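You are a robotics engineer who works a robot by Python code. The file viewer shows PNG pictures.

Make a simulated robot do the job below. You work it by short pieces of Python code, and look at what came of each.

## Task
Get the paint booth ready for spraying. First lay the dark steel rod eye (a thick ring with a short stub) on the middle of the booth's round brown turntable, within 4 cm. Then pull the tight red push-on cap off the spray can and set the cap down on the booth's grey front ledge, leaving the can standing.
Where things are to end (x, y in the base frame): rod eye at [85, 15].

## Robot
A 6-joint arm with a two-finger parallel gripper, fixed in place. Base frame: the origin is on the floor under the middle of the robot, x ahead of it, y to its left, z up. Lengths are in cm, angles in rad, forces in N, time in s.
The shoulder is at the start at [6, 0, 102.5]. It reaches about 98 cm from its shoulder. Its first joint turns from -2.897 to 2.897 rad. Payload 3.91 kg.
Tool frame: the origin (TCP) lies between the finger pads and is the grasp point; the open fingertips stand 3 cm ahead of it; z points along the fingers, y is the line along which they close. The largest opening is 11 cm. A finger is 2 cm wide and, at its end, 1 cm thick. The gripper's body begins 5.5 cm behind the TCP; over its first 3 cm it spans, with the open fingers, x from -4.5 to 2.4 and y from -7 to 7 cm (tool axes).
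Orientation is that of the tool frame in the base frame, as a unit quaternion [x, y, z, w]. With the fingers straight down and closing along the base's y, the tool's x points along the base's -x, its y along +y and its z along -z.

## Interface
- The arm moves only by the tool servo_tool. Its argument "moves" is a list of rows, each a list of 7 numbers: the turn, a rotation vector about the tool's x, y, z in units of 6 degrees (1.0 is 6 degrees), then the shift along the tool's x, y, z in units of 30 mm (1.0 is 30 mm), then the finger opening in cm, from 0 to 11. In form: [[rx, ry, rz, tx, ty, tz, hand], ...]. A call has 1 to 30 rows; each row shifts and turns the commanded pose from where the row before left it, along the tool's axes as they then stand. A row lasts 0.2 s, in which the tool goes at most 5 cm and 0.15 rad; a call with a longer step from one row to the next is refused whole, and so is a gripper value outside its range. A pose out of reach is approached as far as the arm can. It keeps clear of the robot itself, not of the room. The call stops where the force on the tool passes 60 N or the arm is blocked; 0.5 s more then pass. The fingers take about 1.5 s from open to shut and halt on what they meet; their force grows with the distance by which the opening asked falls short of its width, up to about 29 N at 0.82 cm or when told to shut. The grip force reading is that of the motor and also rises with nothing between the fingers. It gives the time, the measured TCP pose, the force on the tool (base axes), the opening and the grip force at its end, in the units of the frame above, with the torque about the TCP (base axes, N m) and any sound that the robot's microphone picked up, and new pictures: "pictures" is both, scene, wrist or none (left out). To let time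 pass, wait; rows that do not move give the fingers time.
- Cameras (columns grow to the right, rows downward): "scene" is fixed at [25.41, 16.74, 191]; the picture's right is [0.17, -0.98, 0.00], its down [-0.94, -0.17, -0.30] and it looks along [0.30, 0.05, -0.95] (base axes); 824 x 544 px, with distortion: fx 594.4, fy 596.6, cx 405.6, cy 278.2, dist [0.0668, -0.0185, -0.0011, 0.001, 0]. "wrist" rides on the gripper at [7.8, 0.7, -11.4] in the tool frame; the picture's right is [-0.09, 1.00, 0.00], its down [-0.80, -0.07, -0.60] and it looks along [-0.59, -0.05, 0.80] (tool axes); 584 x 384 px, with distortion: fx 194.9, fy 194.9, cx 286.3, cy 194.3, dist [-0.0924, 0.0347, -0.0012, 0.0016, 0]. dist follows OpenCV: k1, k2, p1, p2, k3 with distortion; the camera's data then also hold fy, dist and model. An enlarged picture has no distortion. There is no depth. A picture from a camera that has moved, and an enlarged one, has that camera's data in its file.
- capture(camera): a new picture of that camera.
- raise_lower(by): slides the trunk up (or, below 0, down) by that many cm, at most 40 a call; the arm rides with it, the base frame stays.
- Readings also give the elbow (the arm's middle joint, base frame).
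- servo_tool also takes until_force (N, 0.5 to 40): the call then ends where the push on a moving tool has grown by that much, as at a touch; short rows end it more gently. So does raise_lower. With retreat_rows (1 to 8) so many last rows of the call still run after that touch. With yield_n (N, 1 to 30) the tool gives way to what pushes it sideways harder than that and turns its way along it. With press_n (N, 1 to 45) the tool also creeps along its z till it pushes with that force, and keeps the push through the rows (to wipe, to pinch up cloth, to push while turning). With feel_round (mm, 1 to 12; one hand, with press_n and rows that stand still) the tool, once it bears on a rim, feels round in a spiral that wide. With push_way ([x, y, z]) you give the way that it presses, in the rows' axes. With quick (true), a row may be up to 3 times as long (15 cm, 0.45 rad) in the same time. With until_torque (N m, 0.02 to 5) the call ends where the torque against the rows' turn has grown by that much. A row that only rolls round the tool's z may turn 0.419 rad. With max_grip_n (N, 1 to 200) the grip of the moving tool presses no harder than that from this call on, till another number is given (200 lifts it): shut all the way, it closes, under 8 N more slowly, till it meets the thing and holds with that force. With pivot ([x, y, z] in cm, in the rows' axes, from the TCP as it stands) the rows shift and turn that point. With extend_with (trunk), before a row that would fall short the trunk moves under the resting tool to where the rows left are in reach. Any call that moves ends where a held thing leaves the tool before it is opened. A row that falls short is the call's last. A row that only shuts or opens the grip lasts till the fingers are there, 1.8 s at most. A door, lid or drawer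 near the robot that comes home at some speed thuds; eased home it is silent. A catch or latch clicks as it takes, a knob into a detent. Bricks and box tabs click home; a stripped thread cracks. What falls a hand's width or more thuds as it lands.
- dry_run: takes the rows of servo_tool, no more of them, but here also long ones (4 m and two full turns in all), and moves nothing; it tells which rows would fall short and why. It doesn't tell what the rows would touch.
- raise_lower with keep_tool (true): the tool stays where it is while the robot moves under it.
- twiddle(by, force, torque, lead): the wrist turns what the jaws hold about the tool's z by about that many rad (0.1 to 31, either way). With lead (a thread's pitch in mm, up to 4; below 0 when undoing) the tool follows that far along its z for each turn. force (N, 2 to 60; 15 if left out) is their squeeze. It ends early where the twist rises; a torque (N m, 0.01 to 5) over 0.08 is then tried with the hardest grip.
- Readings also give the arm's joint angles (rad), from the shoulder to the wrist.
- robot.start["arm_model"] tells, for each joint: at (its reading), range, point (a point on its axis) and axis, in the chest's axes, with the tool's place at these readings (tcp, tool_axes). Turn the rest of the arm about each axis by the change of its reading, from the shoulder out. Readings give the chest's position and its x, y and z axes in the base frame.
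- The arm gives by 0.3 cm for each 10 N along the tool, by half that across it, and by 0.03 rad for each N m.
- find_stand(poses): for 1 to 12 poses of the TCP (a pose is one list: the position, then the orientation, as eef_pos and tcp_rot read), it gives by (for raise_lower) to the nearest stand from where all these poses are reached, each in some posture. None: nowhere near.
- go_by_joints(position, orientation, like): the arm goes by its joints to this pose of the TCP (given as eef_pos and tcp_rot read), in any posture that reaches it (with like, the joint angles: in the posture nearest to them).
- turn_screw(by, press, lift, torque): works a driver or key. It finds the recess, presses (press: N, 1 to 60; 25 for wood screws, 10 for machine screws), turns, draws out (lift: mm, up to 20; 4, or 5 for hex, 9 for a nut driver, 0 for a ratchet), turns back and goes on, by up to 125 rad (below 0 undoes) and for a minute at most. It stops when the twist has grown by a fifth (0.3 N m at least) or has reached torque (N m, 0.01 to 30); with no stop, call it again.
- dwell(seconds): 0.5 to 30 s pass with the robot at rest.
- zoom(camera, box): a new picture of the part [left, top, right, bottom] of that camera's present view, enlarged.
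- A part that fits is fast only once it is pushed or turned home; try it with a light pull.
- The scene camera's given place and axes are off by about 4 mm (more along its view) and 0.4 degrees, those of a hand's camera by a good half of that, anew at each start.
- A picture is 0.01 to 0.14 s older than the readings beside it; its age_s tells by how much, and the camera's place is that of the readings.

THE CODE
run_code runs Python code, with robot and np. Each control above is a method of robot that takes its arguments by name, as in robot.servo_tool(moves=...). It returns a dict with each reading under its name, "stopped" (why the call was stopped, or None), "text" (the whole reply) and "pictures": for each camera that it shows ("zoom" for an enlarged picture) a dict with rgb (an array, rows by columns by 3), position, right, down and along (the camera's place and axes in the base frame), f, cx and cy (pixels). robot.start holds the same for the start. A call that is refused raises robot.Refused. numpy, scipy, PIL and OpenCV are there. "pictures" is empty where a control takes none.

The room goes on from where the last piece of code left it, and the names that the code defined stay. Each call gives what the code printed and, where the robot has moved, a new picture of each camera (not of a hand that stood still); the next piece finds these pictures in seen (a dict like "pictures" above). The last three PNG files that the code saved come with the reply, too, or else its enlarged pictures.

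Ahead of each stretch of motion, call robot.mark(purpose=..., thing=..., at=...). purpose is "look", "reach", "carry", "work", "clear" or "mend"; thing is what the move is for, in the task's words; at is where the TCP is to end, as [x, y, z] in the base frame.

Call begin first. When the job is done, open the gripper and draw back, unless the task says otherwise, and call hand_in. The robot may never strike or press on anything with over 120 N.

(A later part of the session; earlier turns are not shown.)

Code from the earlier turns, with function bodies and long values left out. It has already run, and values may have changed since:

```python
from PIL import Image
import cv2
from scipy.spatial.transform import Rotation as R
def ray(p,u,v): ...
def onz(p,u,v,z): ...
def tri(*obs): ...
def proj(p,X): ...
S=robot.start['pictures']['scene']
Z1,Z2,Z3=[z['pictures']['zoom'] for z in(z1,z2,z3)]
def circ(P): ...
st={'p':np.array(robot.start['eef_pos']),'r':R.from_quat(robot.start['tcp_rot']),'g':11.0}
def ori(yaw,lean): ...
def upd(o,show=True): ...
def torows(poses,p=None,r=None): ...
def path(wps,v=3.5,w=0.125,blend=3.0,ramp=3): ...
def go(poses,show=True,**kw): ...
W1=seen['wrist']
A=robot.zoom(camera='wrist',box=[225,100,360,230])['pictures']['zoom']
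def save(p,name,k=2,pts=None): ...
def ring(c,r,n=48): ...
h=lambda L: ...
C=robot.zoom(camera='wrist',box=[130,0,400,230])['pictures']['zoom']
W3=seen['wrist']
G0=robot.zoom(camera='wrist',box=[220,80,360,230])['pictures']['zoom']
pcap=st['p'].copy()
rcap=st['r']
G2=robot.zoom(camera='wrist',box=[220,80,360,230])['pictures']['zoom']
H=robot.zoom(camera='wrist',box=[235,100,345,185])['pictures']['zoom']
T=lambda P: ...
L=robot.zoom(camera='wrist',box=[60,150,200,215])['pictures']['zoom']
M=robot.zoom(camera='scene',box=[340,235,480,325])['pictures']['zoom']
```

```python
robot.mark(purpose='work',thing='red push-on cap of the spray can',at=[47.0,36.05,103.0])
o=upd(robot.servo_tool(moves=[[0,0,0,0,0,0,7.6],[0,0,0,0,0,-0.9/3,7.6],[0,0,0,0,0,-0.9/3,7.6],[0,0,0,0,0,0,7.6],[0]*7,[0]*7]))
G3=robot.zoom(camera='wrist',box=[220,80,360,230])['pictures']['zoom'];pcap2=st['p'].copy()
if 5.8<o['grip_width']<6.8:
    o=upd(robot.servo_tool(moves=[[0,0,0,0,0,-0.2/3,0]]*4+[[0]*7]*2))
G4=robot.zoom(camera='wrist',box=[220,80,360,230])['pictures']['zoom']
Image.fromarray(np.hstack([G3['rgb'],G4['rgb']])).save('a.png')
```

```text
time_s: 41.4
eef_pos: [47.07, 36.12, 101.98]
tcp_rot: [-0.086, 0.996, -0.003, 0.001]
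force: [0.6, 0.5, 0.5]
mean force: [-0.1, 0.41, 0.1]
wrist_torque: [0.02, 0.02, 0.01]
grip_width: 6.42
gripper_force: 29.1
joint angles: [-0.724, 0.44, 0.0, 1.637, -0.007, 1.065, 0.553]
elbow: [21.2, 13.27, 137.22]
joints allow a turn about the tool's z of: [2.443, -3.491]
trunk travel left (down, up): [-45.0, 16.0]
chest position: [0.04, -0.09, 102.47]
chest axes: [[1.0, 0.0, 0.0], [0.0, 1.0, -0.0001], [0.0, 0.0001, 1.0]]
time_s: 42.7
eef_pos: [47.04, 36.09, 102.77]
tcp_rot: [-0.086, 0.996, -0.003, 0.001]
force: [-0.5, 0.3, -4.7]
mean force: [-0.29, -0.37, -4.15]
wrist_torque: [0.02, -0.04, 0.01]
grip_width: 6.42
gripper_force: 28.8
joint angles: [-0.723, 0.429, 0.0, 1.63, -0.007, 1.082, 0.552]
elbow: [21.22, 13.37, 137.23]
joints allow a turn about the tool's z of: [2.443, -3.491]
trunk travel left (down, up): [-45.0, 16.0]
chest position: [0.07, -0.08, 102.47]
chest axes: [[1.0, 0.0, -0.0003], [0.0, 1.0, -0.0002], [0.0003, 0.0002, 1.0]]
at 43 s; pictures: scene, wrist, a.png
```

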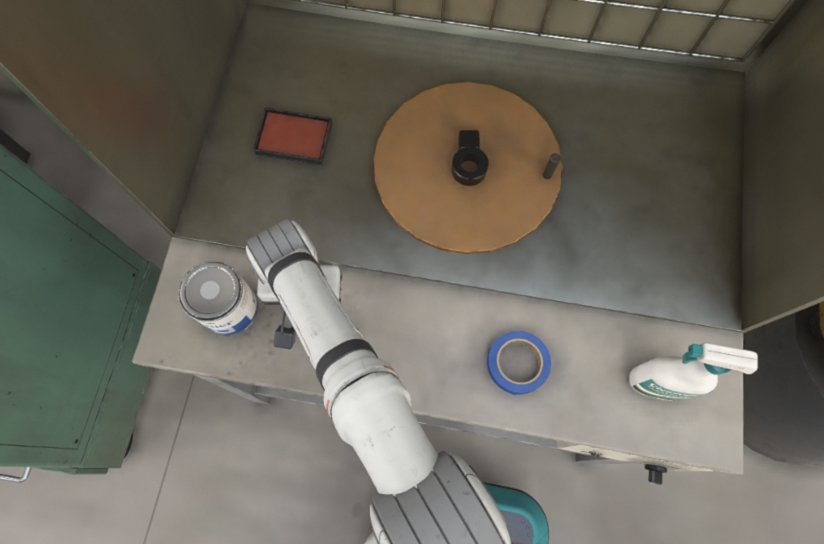

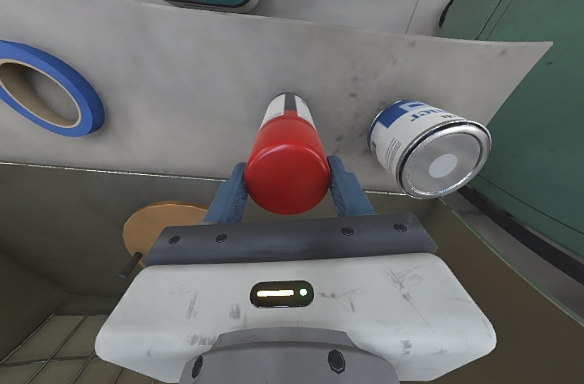

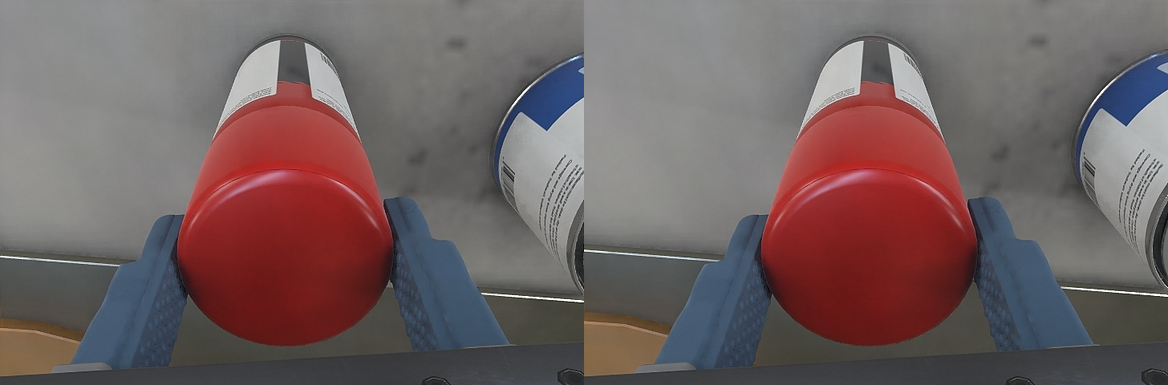

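```python
robot.mark(purpose='work',thing='red push-on cap of the spray can',at=[47.0,36.1,116.6])
o=upd(robot.servo_tool(moves=[[0,0,0,0,0,0.5/3,0],[0,0,0,0,0,0.4/3,0],[0]*7,[0,0,0,0,0,-14.8/3,0],[0]*7,[0]*7,[0]*7],quick=True))
G4=robot.zoom(camera='wrist',box=[220,60,360,230])['pictures']['zoom']
```

```text
time_s: 44.4
eef_pos: [47.14, 36.23, 116.97]
tcp_rot: [-0.086, 0.996, -0.003, 0.001]
force: [-0.5, 0.7, -4.6]
mean force: [-0.42, -0.54, -1.54]
wrist_torque: [-0.02, -0.03, 0.03]
grip_width: 6.41
gripper_force: 28.8
joint angles: [-0.726, 0.358, 0.0, 1.349, -0.007, 1.436, 0.553]
elbow: [18.91, 11.84, 138.67]
joints allow a turn about the tool's z of: [2.443, -3.491]
trunk travel left (down, up): [-45.0, 16.0]
chest position: [0.1, -0.06, 102.47]
chest axes: [[1.0, 0.0, -0.0006], [0.0, 1.0, -0.0004], [0.0006, 0.0004, 1.0]]
at 44 s; pictures: scene, wrist, 067_zoom.png
```

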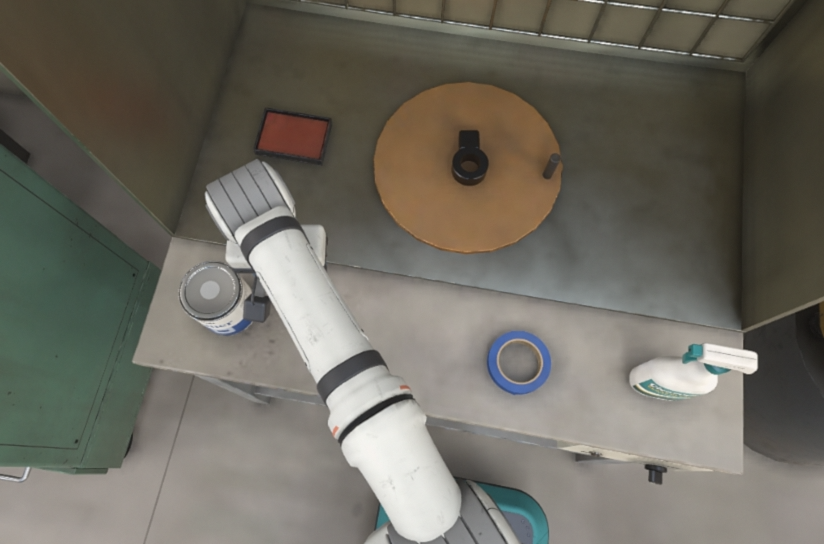

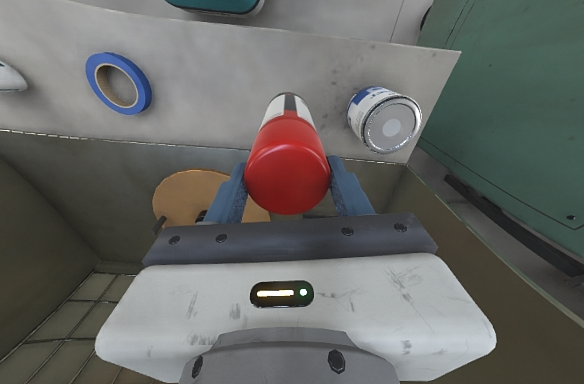

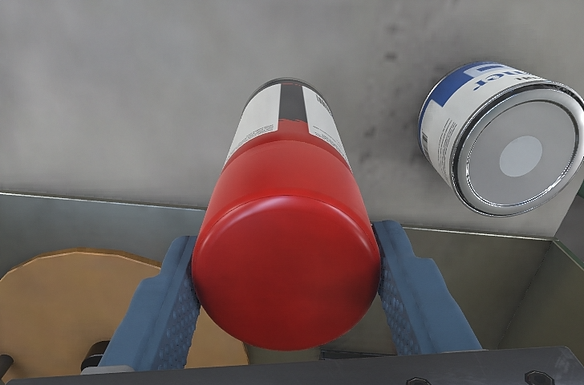

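```python
G5=robot.zoom(camera='wrist',box=[220,80,360,230])['pictures']['zoom']
def shift(a,b,box):
    l,t,r,bt=box;f=lambda p:cv2.GaussianBlur(p['rgb'][...,1].astype(np.float32),(0,0),1.0)
    M=np.array([[1,0,l],[0,1,t]],np.float32)
    _,M=cv2.findTransformECC(f(a)[t:bt,l:r],f(b),M,cv2.MOTION_TRANSLATION,(3,200,1e-6),None,1)
    return (M[:,2]-[l,t]).round(2)
for nm,b in dict(label=(250,72,335,102),base=(255,38,320,55),rim=(262,101,320,120),captop=(240,160,340,200)).items(): print(nm,shift(G3,G5,b))
for nm,b in dict(label=(250,85,335,117),base=(255,42,320,60),rim=(262,117,320,135),captop=(240,190,340,230)).items(): print('G0-G2',nm,shift(G0,G2,b))
Image.fromarray(np.hstack([G3['rgb'],G5['rgb']])).save('a.png')
for i,p in enumerate([W1,W3]): save(p,f'w{i}.png',2)
```

```text
label [-0.76  0.21]
base [-1.    1.01]
rim [-0.61  0.12]
captop [-0.25 -0.84]
G0-G2 label [1.69 0.24]
G0-G2 base [ 2.35 -0.61]
G0-G2 rim [-0.02  0.6 ]
G0-G2 captop [-0.31  2.07]
at 44 s; pictures: a.png, w0.png, w1.png
```

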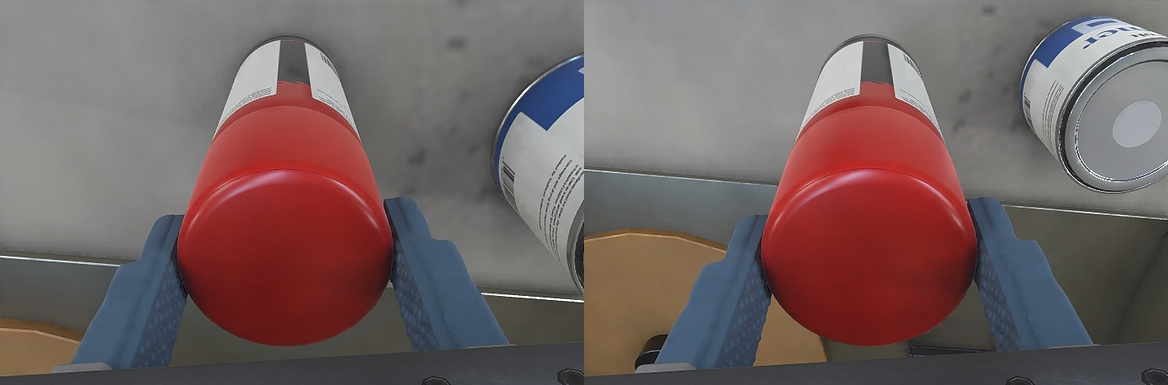

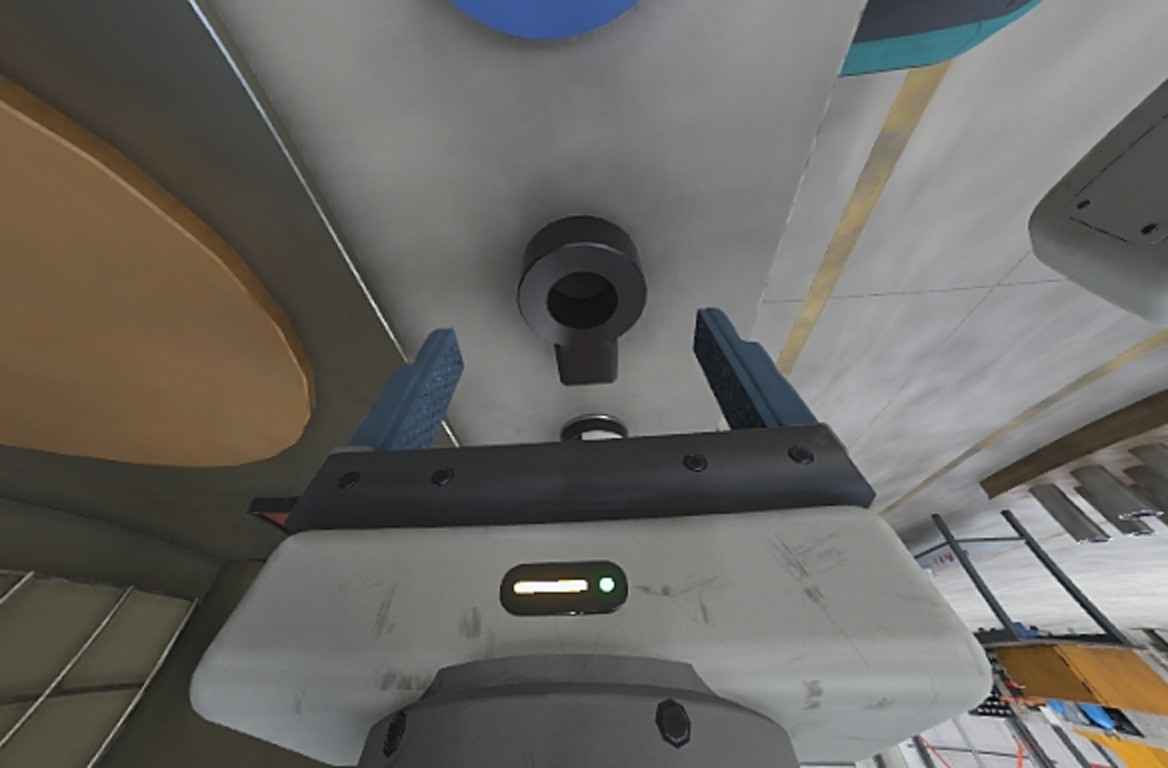

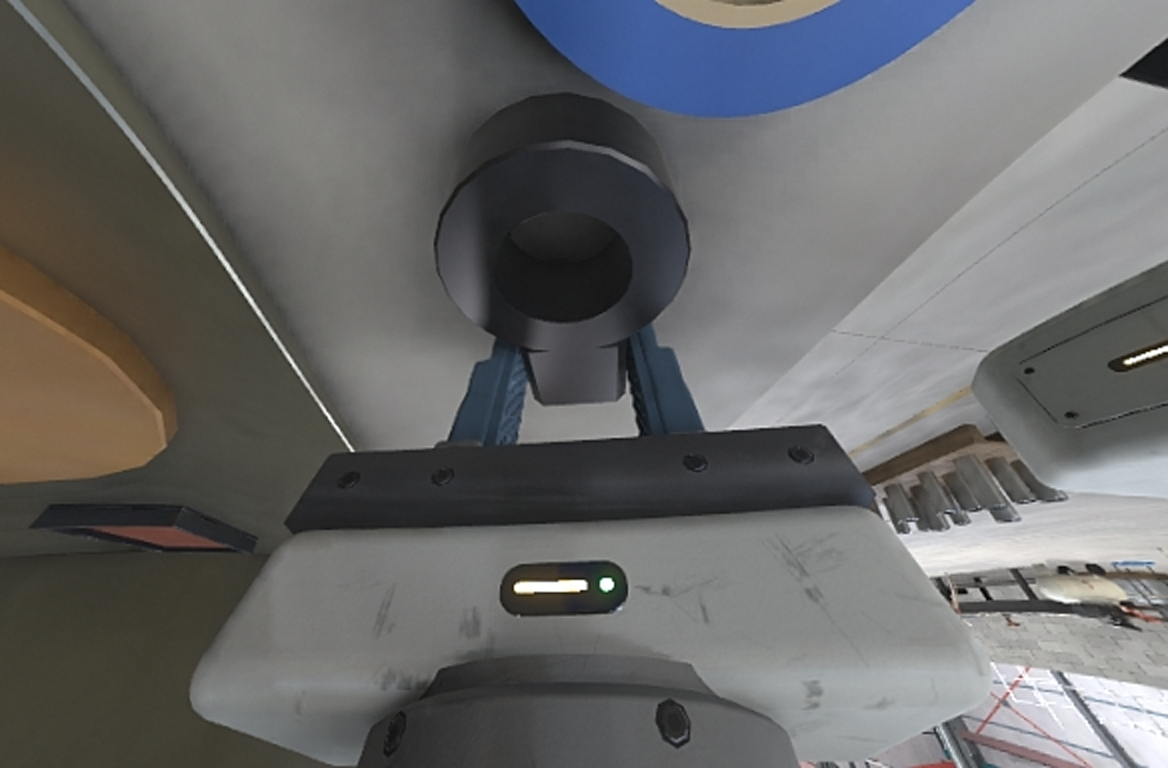

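```python
def onx(p,u,v,x):
    o,d=ray(p,u,v); return o+d*(x-o[0])/d[0]
for nm,p,pts in [('L',L,h([(600,346),(600,368),(600,377)])),('C',C,h([(2,362),(2,406),(2,420)])),('M',M,[(400,253),(400,246),(400,242)]),('A',A,h([(2,338),(2,375),(2,395)]))]:
    b=onz(p,*pts[0],82.0);print(nm,b.round(2),[onx(p,*q,b[0])[2].round(2) for q in pts[1:]])
r90=ori(90,0)
print(robot.dry_run(moves=torows([([56.2,35.5,103],r90,0),([57.5,35.5,98],r90,0),([57.5,35.5,98],R.from_euler('y',-14,degrees=True)*r90,0)]))['text'])
```

```text
L [60.07  7.62 82.  ] [np.float64(82.89), np.float64(83.24)]
C [59.92 11.35 82.  ] [np.float64(82.75), np.float64(82.98)]
M [60.   22.36 82.  ] [np.float64(82.74), np.float64(83.16)]
A [59.94 19.25 82.  ] [np.float64(82.73), np.float64(83.12)]
every row is in reach
at 44 s; pictures: scene, wrist
```

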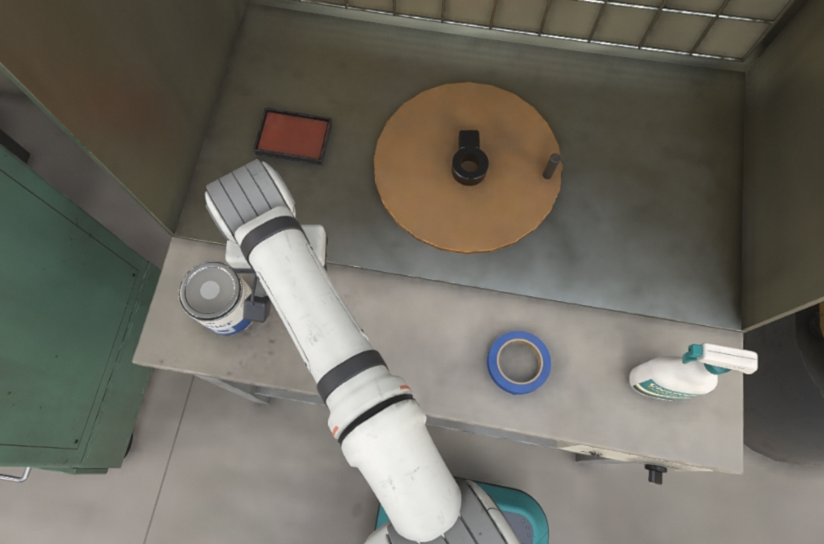

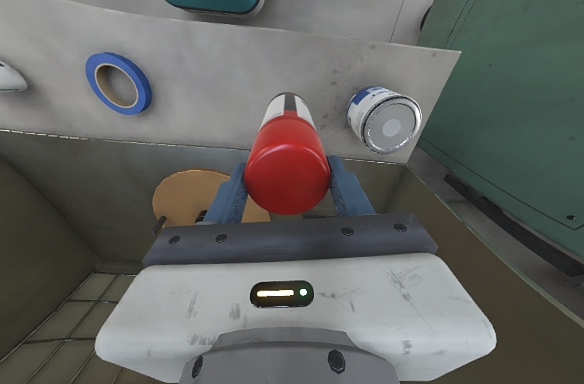

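```python
robot.mark(purpose='work',thing='red push-on cap of the spray can',at=[56.8,35.5,102.15])
rhome=st['r'];r90=R.from_euler('z',80,degrees=True)*rhome
o=go(path([([55.3,35.5,105],R.from_euler('z',72,degrees=True)*rhome,0.0),([55.8,35.5,102.45],r90,0.0)],v=2.0),show=False)
print(o['eef_pos'],o['force'],o['stopped'])
p0=st['p'].copy();r0=st['r']
o=go([(np.array([p0[0]+0.2*(i+1),p0[1],p0[2]+(102.15-p0[2])*min(1,(i+1)/2)]),r0,0.0) for i in range(9)],until_force=2)
```

```text
[55.74, 35.49, 102.06] [0.1, -0.9, -3.6] None
time_s: 49.8
eef_pos: [57.01, 35.47, 102.27]
tcp_rot: [0.708, -0.706, -0.001, -0.002]
force: [-1.0, 0.5, 0.3]
wrist_torque: [0.01, 0.03, 0.03]
grip_width: 6.41
gripper_force: 28.7
joint angles: [-0.607, 0.613, 0.0, 1.34, 0.003, 1.183, -0.97]
elbow: [27.33, 15.07, 133.01]
joints allow a turn about the tool's z of: [3.84, -1.92]
trunk travel left (down, up): [-45.0, 16.0]
chest position: [0.07, -0.09, 102.47]
chest axes: [[1.0, 0.0, -0.0003], [0.0, 1.0, -0.0001], [0.0003, 0.0001, 1.0]]
heard: pop
stopped in row 8: the force on the tool changed by as much as was asked; the commanded pose now lies on the row's line, as far along as the tool got
at 50 s; pictures: scene, wrist
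```

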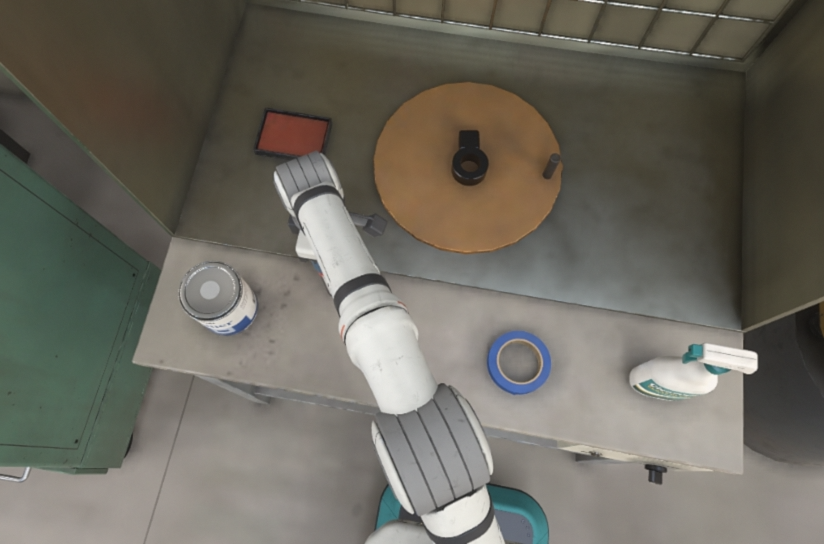

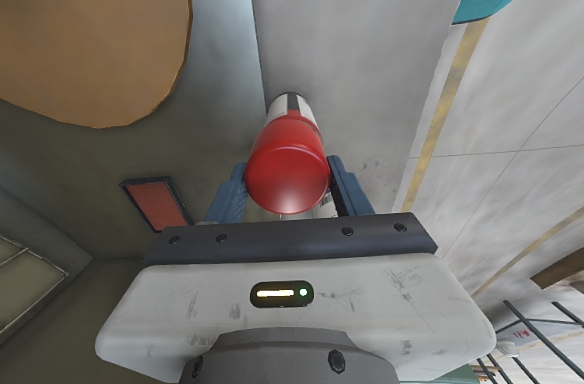

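```python
robot.mark(purpose='work',thing='red push-on cap of the spray can',at=[56.8,35.47,109.5])
o=go(path([([56.85,35.47,103.0],st['r'],0.0),([56.8,35.47,109.5],st['r'],0.0)],v=1.2,blend=0.4))
K=robot.zoom(camera='wrist',box=[220,60,360,190])['pictures']['zoom']
```

```text
time_s: 52.2
eef_pos: [56.84, 35.38, 109.4]
tcp_rot: [0.708, -0.706, -0.002, -0.002]
force: [0.1, -0.2, -0.8]
wrist_torque: [-0.04, -0.02, -0.03]
grip_width: 6.41
gripper_force: 28.9
joint angles: [-0.607, 0.571, 0.0, 1.215, 0.003, 1.353, -0.969]
elbow: [26.45, 14.07, 134.24]
joints allow a turn about the tool's z of: [3.84, -1.92]
trunk travel left (down, up): [-45.0, 16.0]
chest position: [0.06, -0.09, 102.47]
chest axes: [[1.0, 0.0, -0.0002], [0.0, 1.0, -0.0001], [0.0002, 0.0001, 1.0]]
at 52 s; pictures: scene, wrist, 076_zoom.png
```

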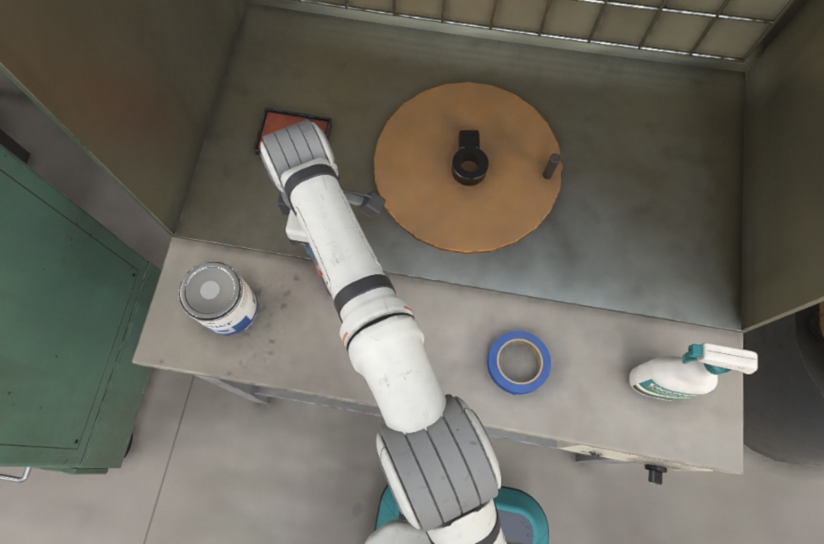

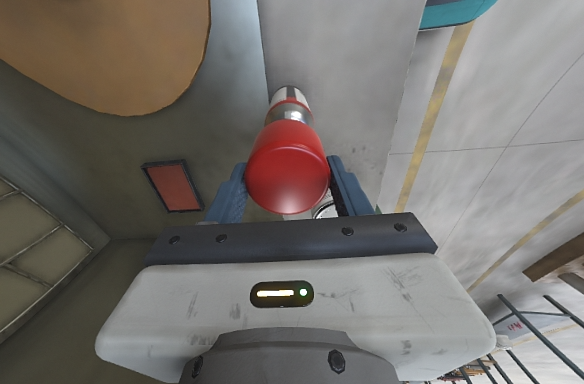

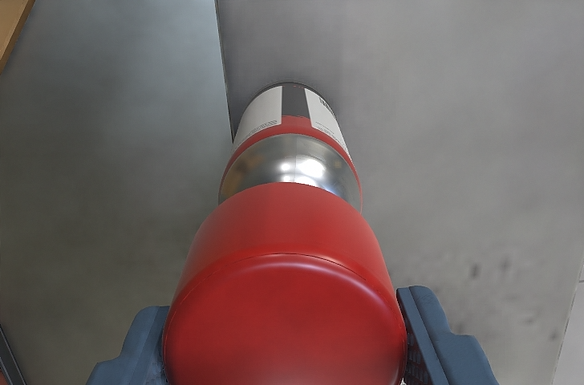

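```python
robot.mark(purpose='carry',thing='red push-on cap',at=[47.5,17.5,87.3])
rr=st['r']
o=go(path([([50,22.5,108.5],rr,0.0),([47.5,17.5,99],rr,0.0),([47.5,17.5,89.0],rr,0.0)],v=3),show=False)
print(o['eef_pos'],o['force'],o['stopped'])
if o['stopped'] is None:
    o=upd(robot.servo_tool(moves=[[0,0,0,0,0,0.25/3,0]]*11,until_force=2.5))
```

```text
[47.35, 17.49, 88.93] [-0.2, -0.4, -0.8] None
time_s: 58.0
eef_pos: [47.35, 17.5, 87.3]
tcp_rot: [0.709, -0.705, 0.0, -0.003]
force: [-0.1, -1.2, 1.1]
wrist_torque: [0.04, -0.01, 0.0]
grip_width: 6.41
gripper_force: 28.6
joint angles: [-0.4, 0.464, 0.0, 2.096, -0.002, 0.578, -1.175]
elbow: [25.71, 8.21, 136.73]
joints allow a turn about the tool's z of: [4.189, -1.745]
trunk travel left (down, up): [-45.0, 16.0]
chest position: [0.05, -0.1, 102.47]
chest axes: [[1.0, 0.0, -0.0001], [0.0, 1.0, 0.0], [0.0001, 0.0, 1.0]]
stopped in row 9: the force on the tool changed by as much as was asked; the commanded pose now lies on the row's line, as far along as the tool got
at 58 s; pictures: scene, wrist
```

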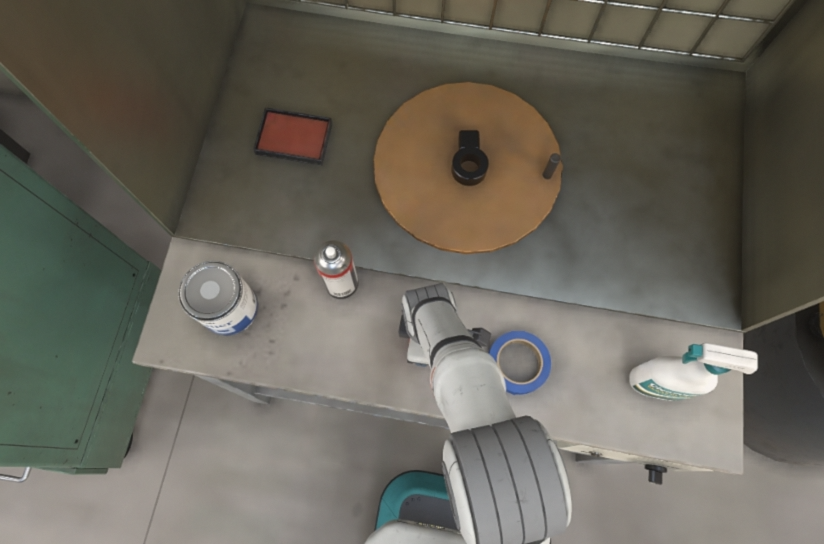

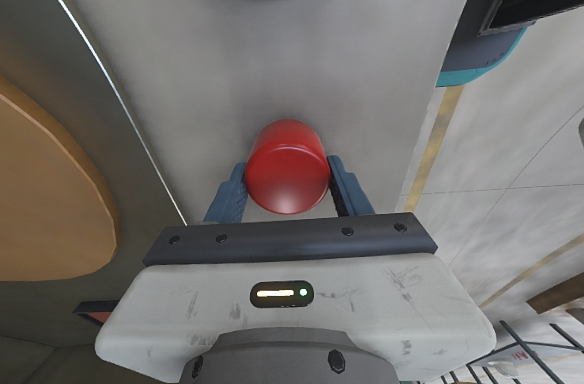

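```python
N=robot.zoom(camera='scene',box=[295,228,385,308])['pictures']['zoom']
c=[56.75,34.95]
save(N,'a.png',2,np.r_[ring(c+[82],3.25),ring(c+[96.7],3.25),[c+[z] for z in(99,100,101,102)]])
```

```text
at 58 s; pictures: a.png
```

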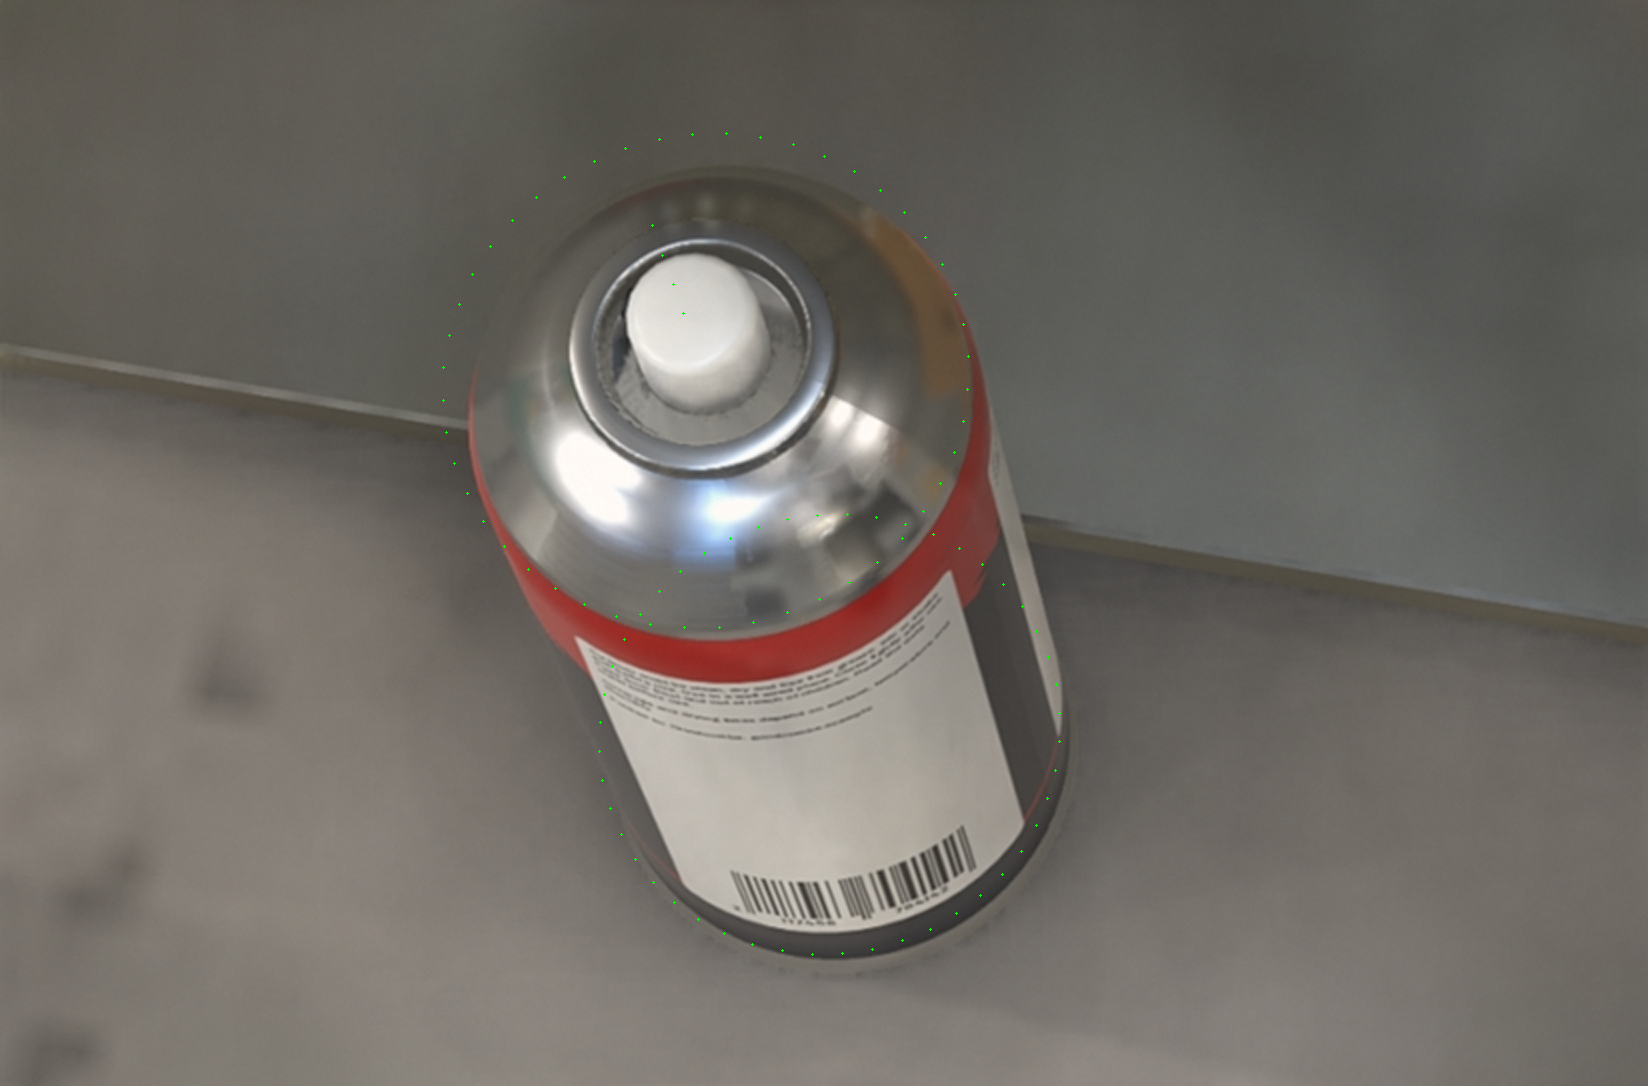

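```python
robot.mark(purpose='clear',thing='red push-on cap',at=[47.4,17.6,96])
o=go([(st['p'],st['r'],9.0)],show=False)
robot.mark(purpose='reach',thing='spray can',at=[56.65,35.35,96.4])
o=go(path([([47.4,17.6,96],rr,9.0),([54,27,106],rr,10.0),([56.65,35.35,106],rr,10.0),([56.65,35.35,96.4],rr,9.5)],v=3,blend=2.5))
```

```text
time_s: 62.7
eef_pos: [56.94, 35.2, 96.46]
tcp_rot: [-0.705, 0.709, 0.003, 0.002]
force: [1.4, 0.1, 0.4]
wrist_torque: [0.01, -0.02, -0.02]
grip_width: 9.59
gripper_force: 0.0
joint angles: [-0.606, 0.665, 0.0, 1.415, 0.007, 1.058, -0.963]
elbow: [28.61, 15.6, 131.85]
joints allow a turn about the tool's z of: [3.84, -1.92]
trunk travel left (down, up): [-45.0, 16.0]
chest position: [0.07, -0.09, 102.47]
chest axes: [[1.0, 0.0, -0.0003], [0.0, 1.0, -0.0001], [0.0003, 0.0001, 1.0]]
at 63 s; pictures: scene, wrist
```

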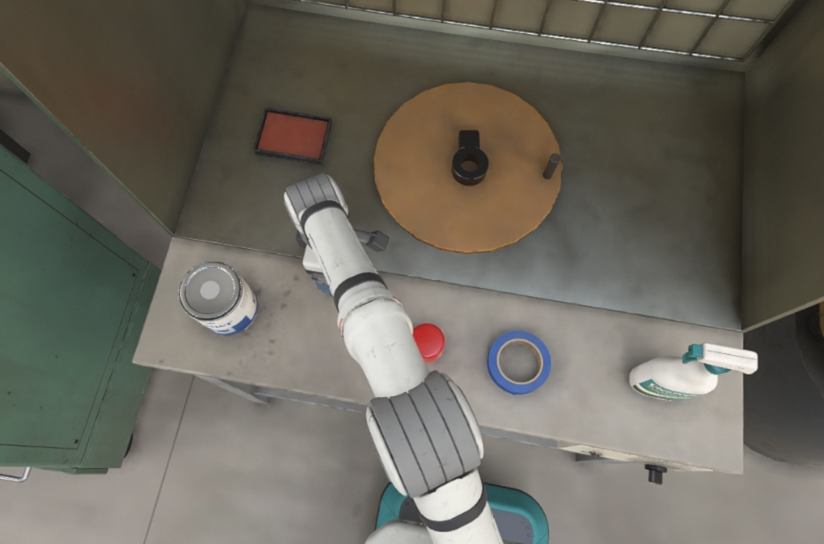

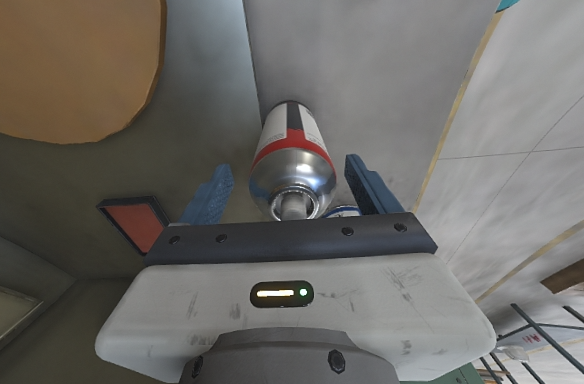

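```python
p1=st['p']+[-0.25,0.1,0]
o=go([(p1,st['r'],8.5),(p1,st['r'],7.0),(p1,st['r'],0.0)],show=False);print(o['eef_pos'],o['force'],o['grip_width'],o['stopped'])
if 6.2<o['grip_width']<6.8:
    zg=st['p'][2];ra=st['r'];rb=R.from_euler('z',-80,degrees=True)*ra
    robot.mark(purpose='carry',thing='spray can',at=[47.25,35.1,round(zg,1)])
    o=go(path([([56.0,35.3,zg+2.2],R.from_euler('z',-3,degrees=True)*ra,0.0),([47.25,35.1,zg+1.3],rb,0.0)],v=1.5,blend=0.8),show=False)
    print(o['eef_pos'],o['force'],o['grip_width'],o['stopped'])
    if o['stopped'] is None:
        o=upd(robot.servo_tool(moves=[[0,0,0,0,0,0.2/3,0]]*10,until_force=4))
```

```text
[56.49, 35.34, 96.44] [0.0, -1.4, 0.2] 6.51 None
[47.28, 35.31, 97.66] [-0.2, -0.4, -3.0] 6.51 None
time_s: 69.8
eef_pos: [47.37, 35.21, 96.45]
tcp_rot: [-0.087, 0.996, -0.001, 0.002]
force: [0.0, 0.1, -1.9]
wrist_torque: [0.03, -0.02, 0.0]
grip_width: 6.51
gripper_force: 29.4
joint angles: [-0.709, 0.49, 0.0, 1.721, -0.007, 0.927, 0.538]
elbow: [22.96, 14.45, 136.0]
joints allow a turn about the tool's z of: [2.443, -3.491]
trunk travel left (down, up): [-45.0, 16.0]
chest position: [0.06, -0.09, 102.47]
chest axes: [[1.0, 0.0, -0.0002], [0.0, 1.0, -0.0001], [0.0002, 0.0001, 1.0]]
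stopped in row 9: the force on the tool changed by as much as was asked; the commanded pose now lies on the row's line, as far along as the tool got
at 70 s; pictures: scene, wrist
```

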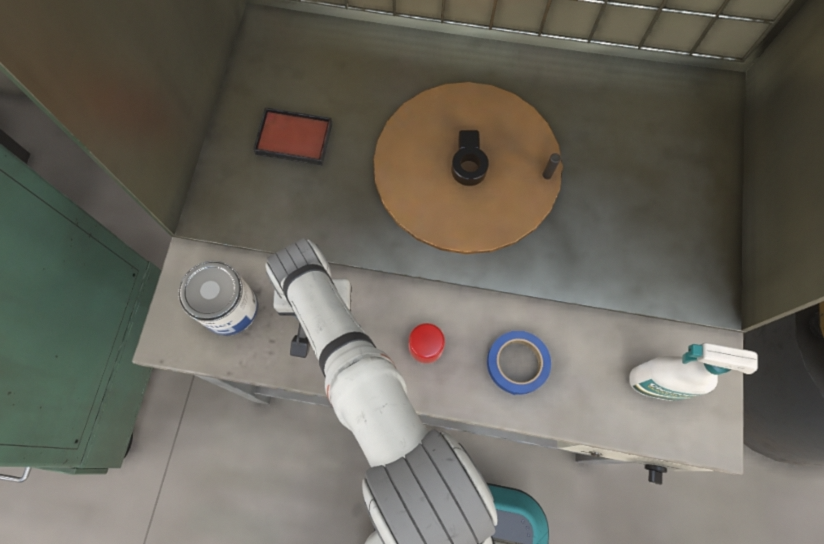

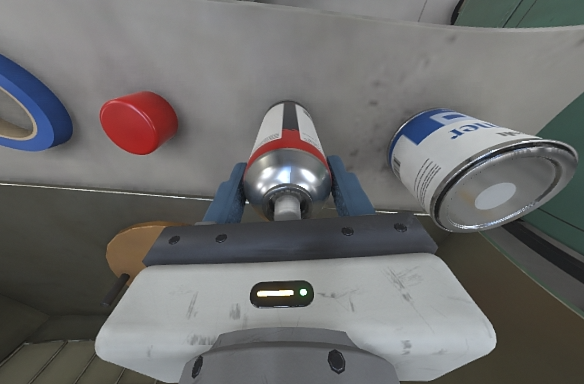

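```python
robot.mark(purpose='clear',thing='spray can',at=[28,39,114])
o=go([(st['p'],st['r'],10.0)],show=False)
o=go(path([(st['p']+[0,0,11.5],st['r'],11.0),([28,39,114],st['r'],11.0)],v=3))
Z=robot.zoom(camera='scene',box=[280,270,370,360])['pictures']['zoom']
Image.fromarray(np.hstack([Z1['rgb'],Z['rgb']])).save('a.png')
Sf=robot.capture(camera='scene')['pictures']['scene']
Image.fromarray(np.clip(np.abs(Sf['rgb'].astype(int)-S['rgb'])*3,0,255).astype(np.uint8)).save('b.png')
F=robot.zoom(camera='scene',box=[360,70,580,260])['pictures']['zoom'];save(F,'c.png',1,np.r_[ring([85,15,87.2],4),[[85,15,87.2]]])
print('ring middle',onz(F,414,264,87.2),'stub end',onz(F,410,171,87.2))
```

```text
time_s: 73.8
eef_pos: [27.92, 39.03, 114.07]
tcp_rot: [-0.088, 0.996, -0.001, 0.004]
force: [-0.6, 0.3, 0.3]
wrist_torque: [0.0, 0.0, 0.0]
grip_width: 10.88
gripper_force: 0.1
joint angles: [-1.063, 0.11, 0.0, 1.761, -0.009, 1.269, 0.89]
elbow: [9.98, 7.29, 141.79]
joints allow a turn about the tool's z of: [2.094, -3.84]
trunk travel left (down, up): [-45.0, 16.0]
chest position: [0.04, -0.09, 102.47]
chest axes: [[1.0, 0.0, 0.0], [0.0, 1.0, -0.0001], [0.0, 0.0001, 1.0]]
ring middle [83.272129   14.10592508 87.2       ] stub end [90.30617999 15.38229924 87.2       ]
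at 74 s; pictures: scene, wrist, a.png, b.png, c.png
```

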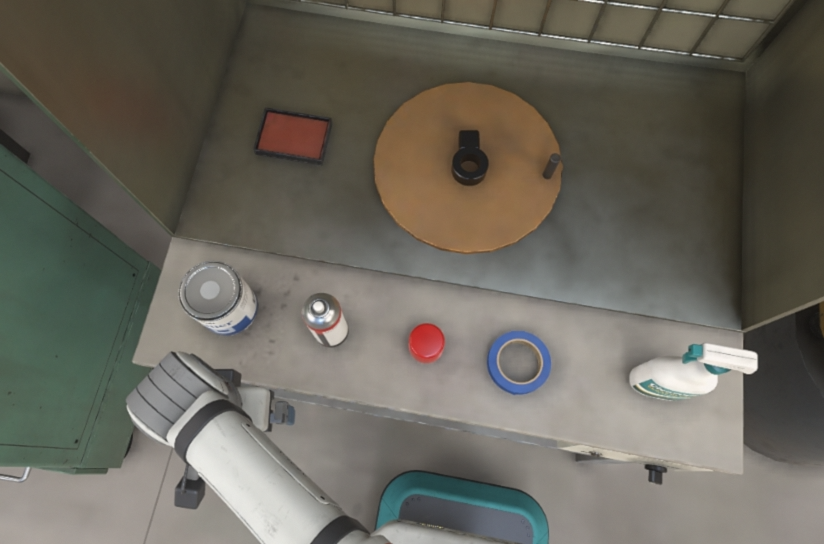

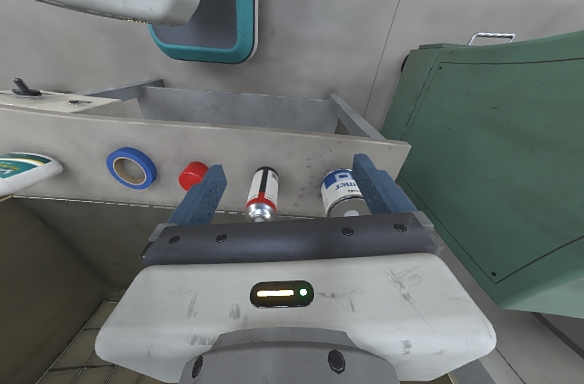

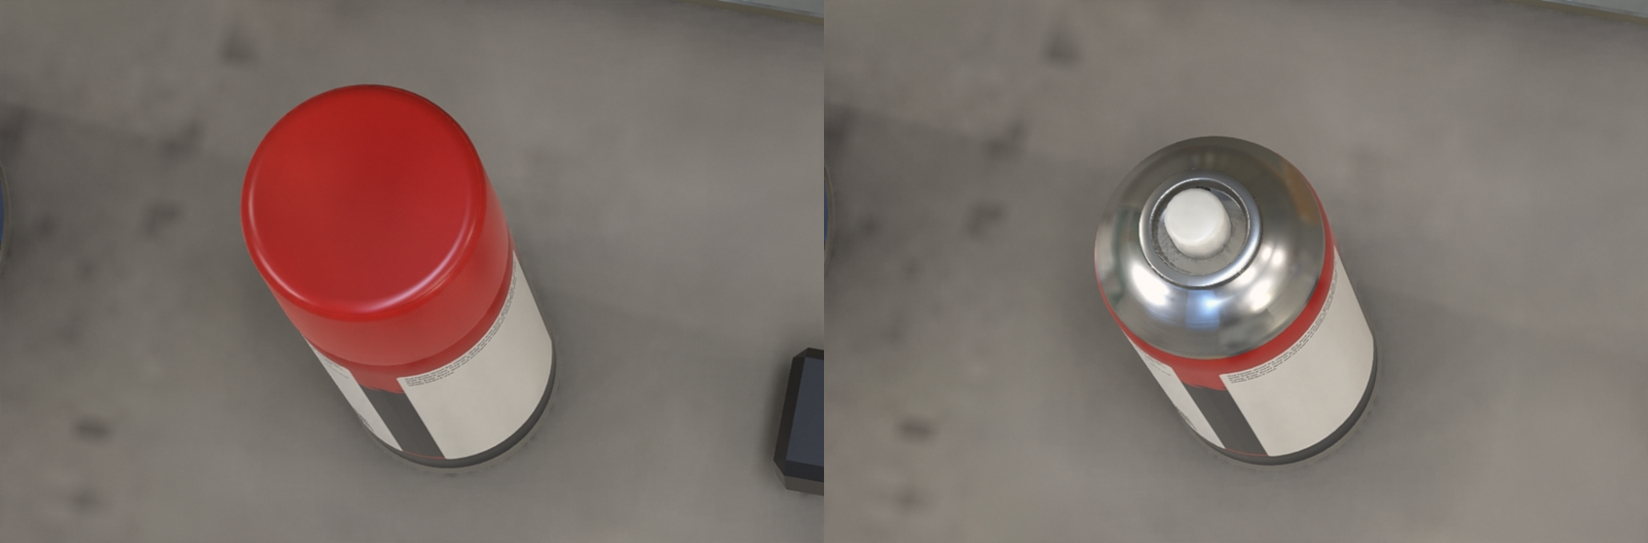

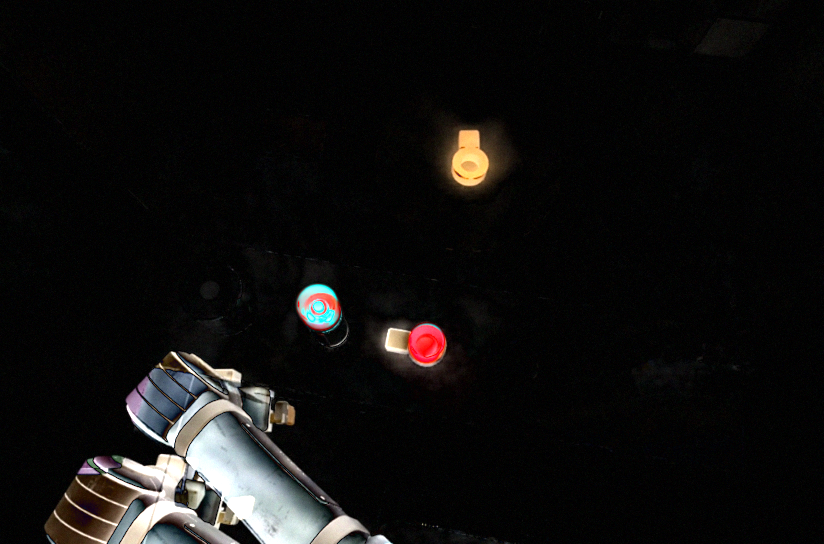

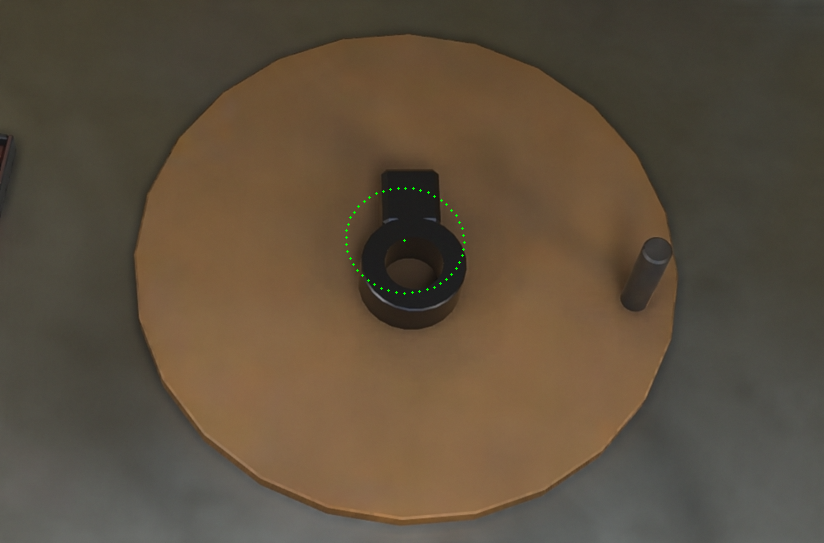

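Request:
hand_in()

```text
Handed in.
```

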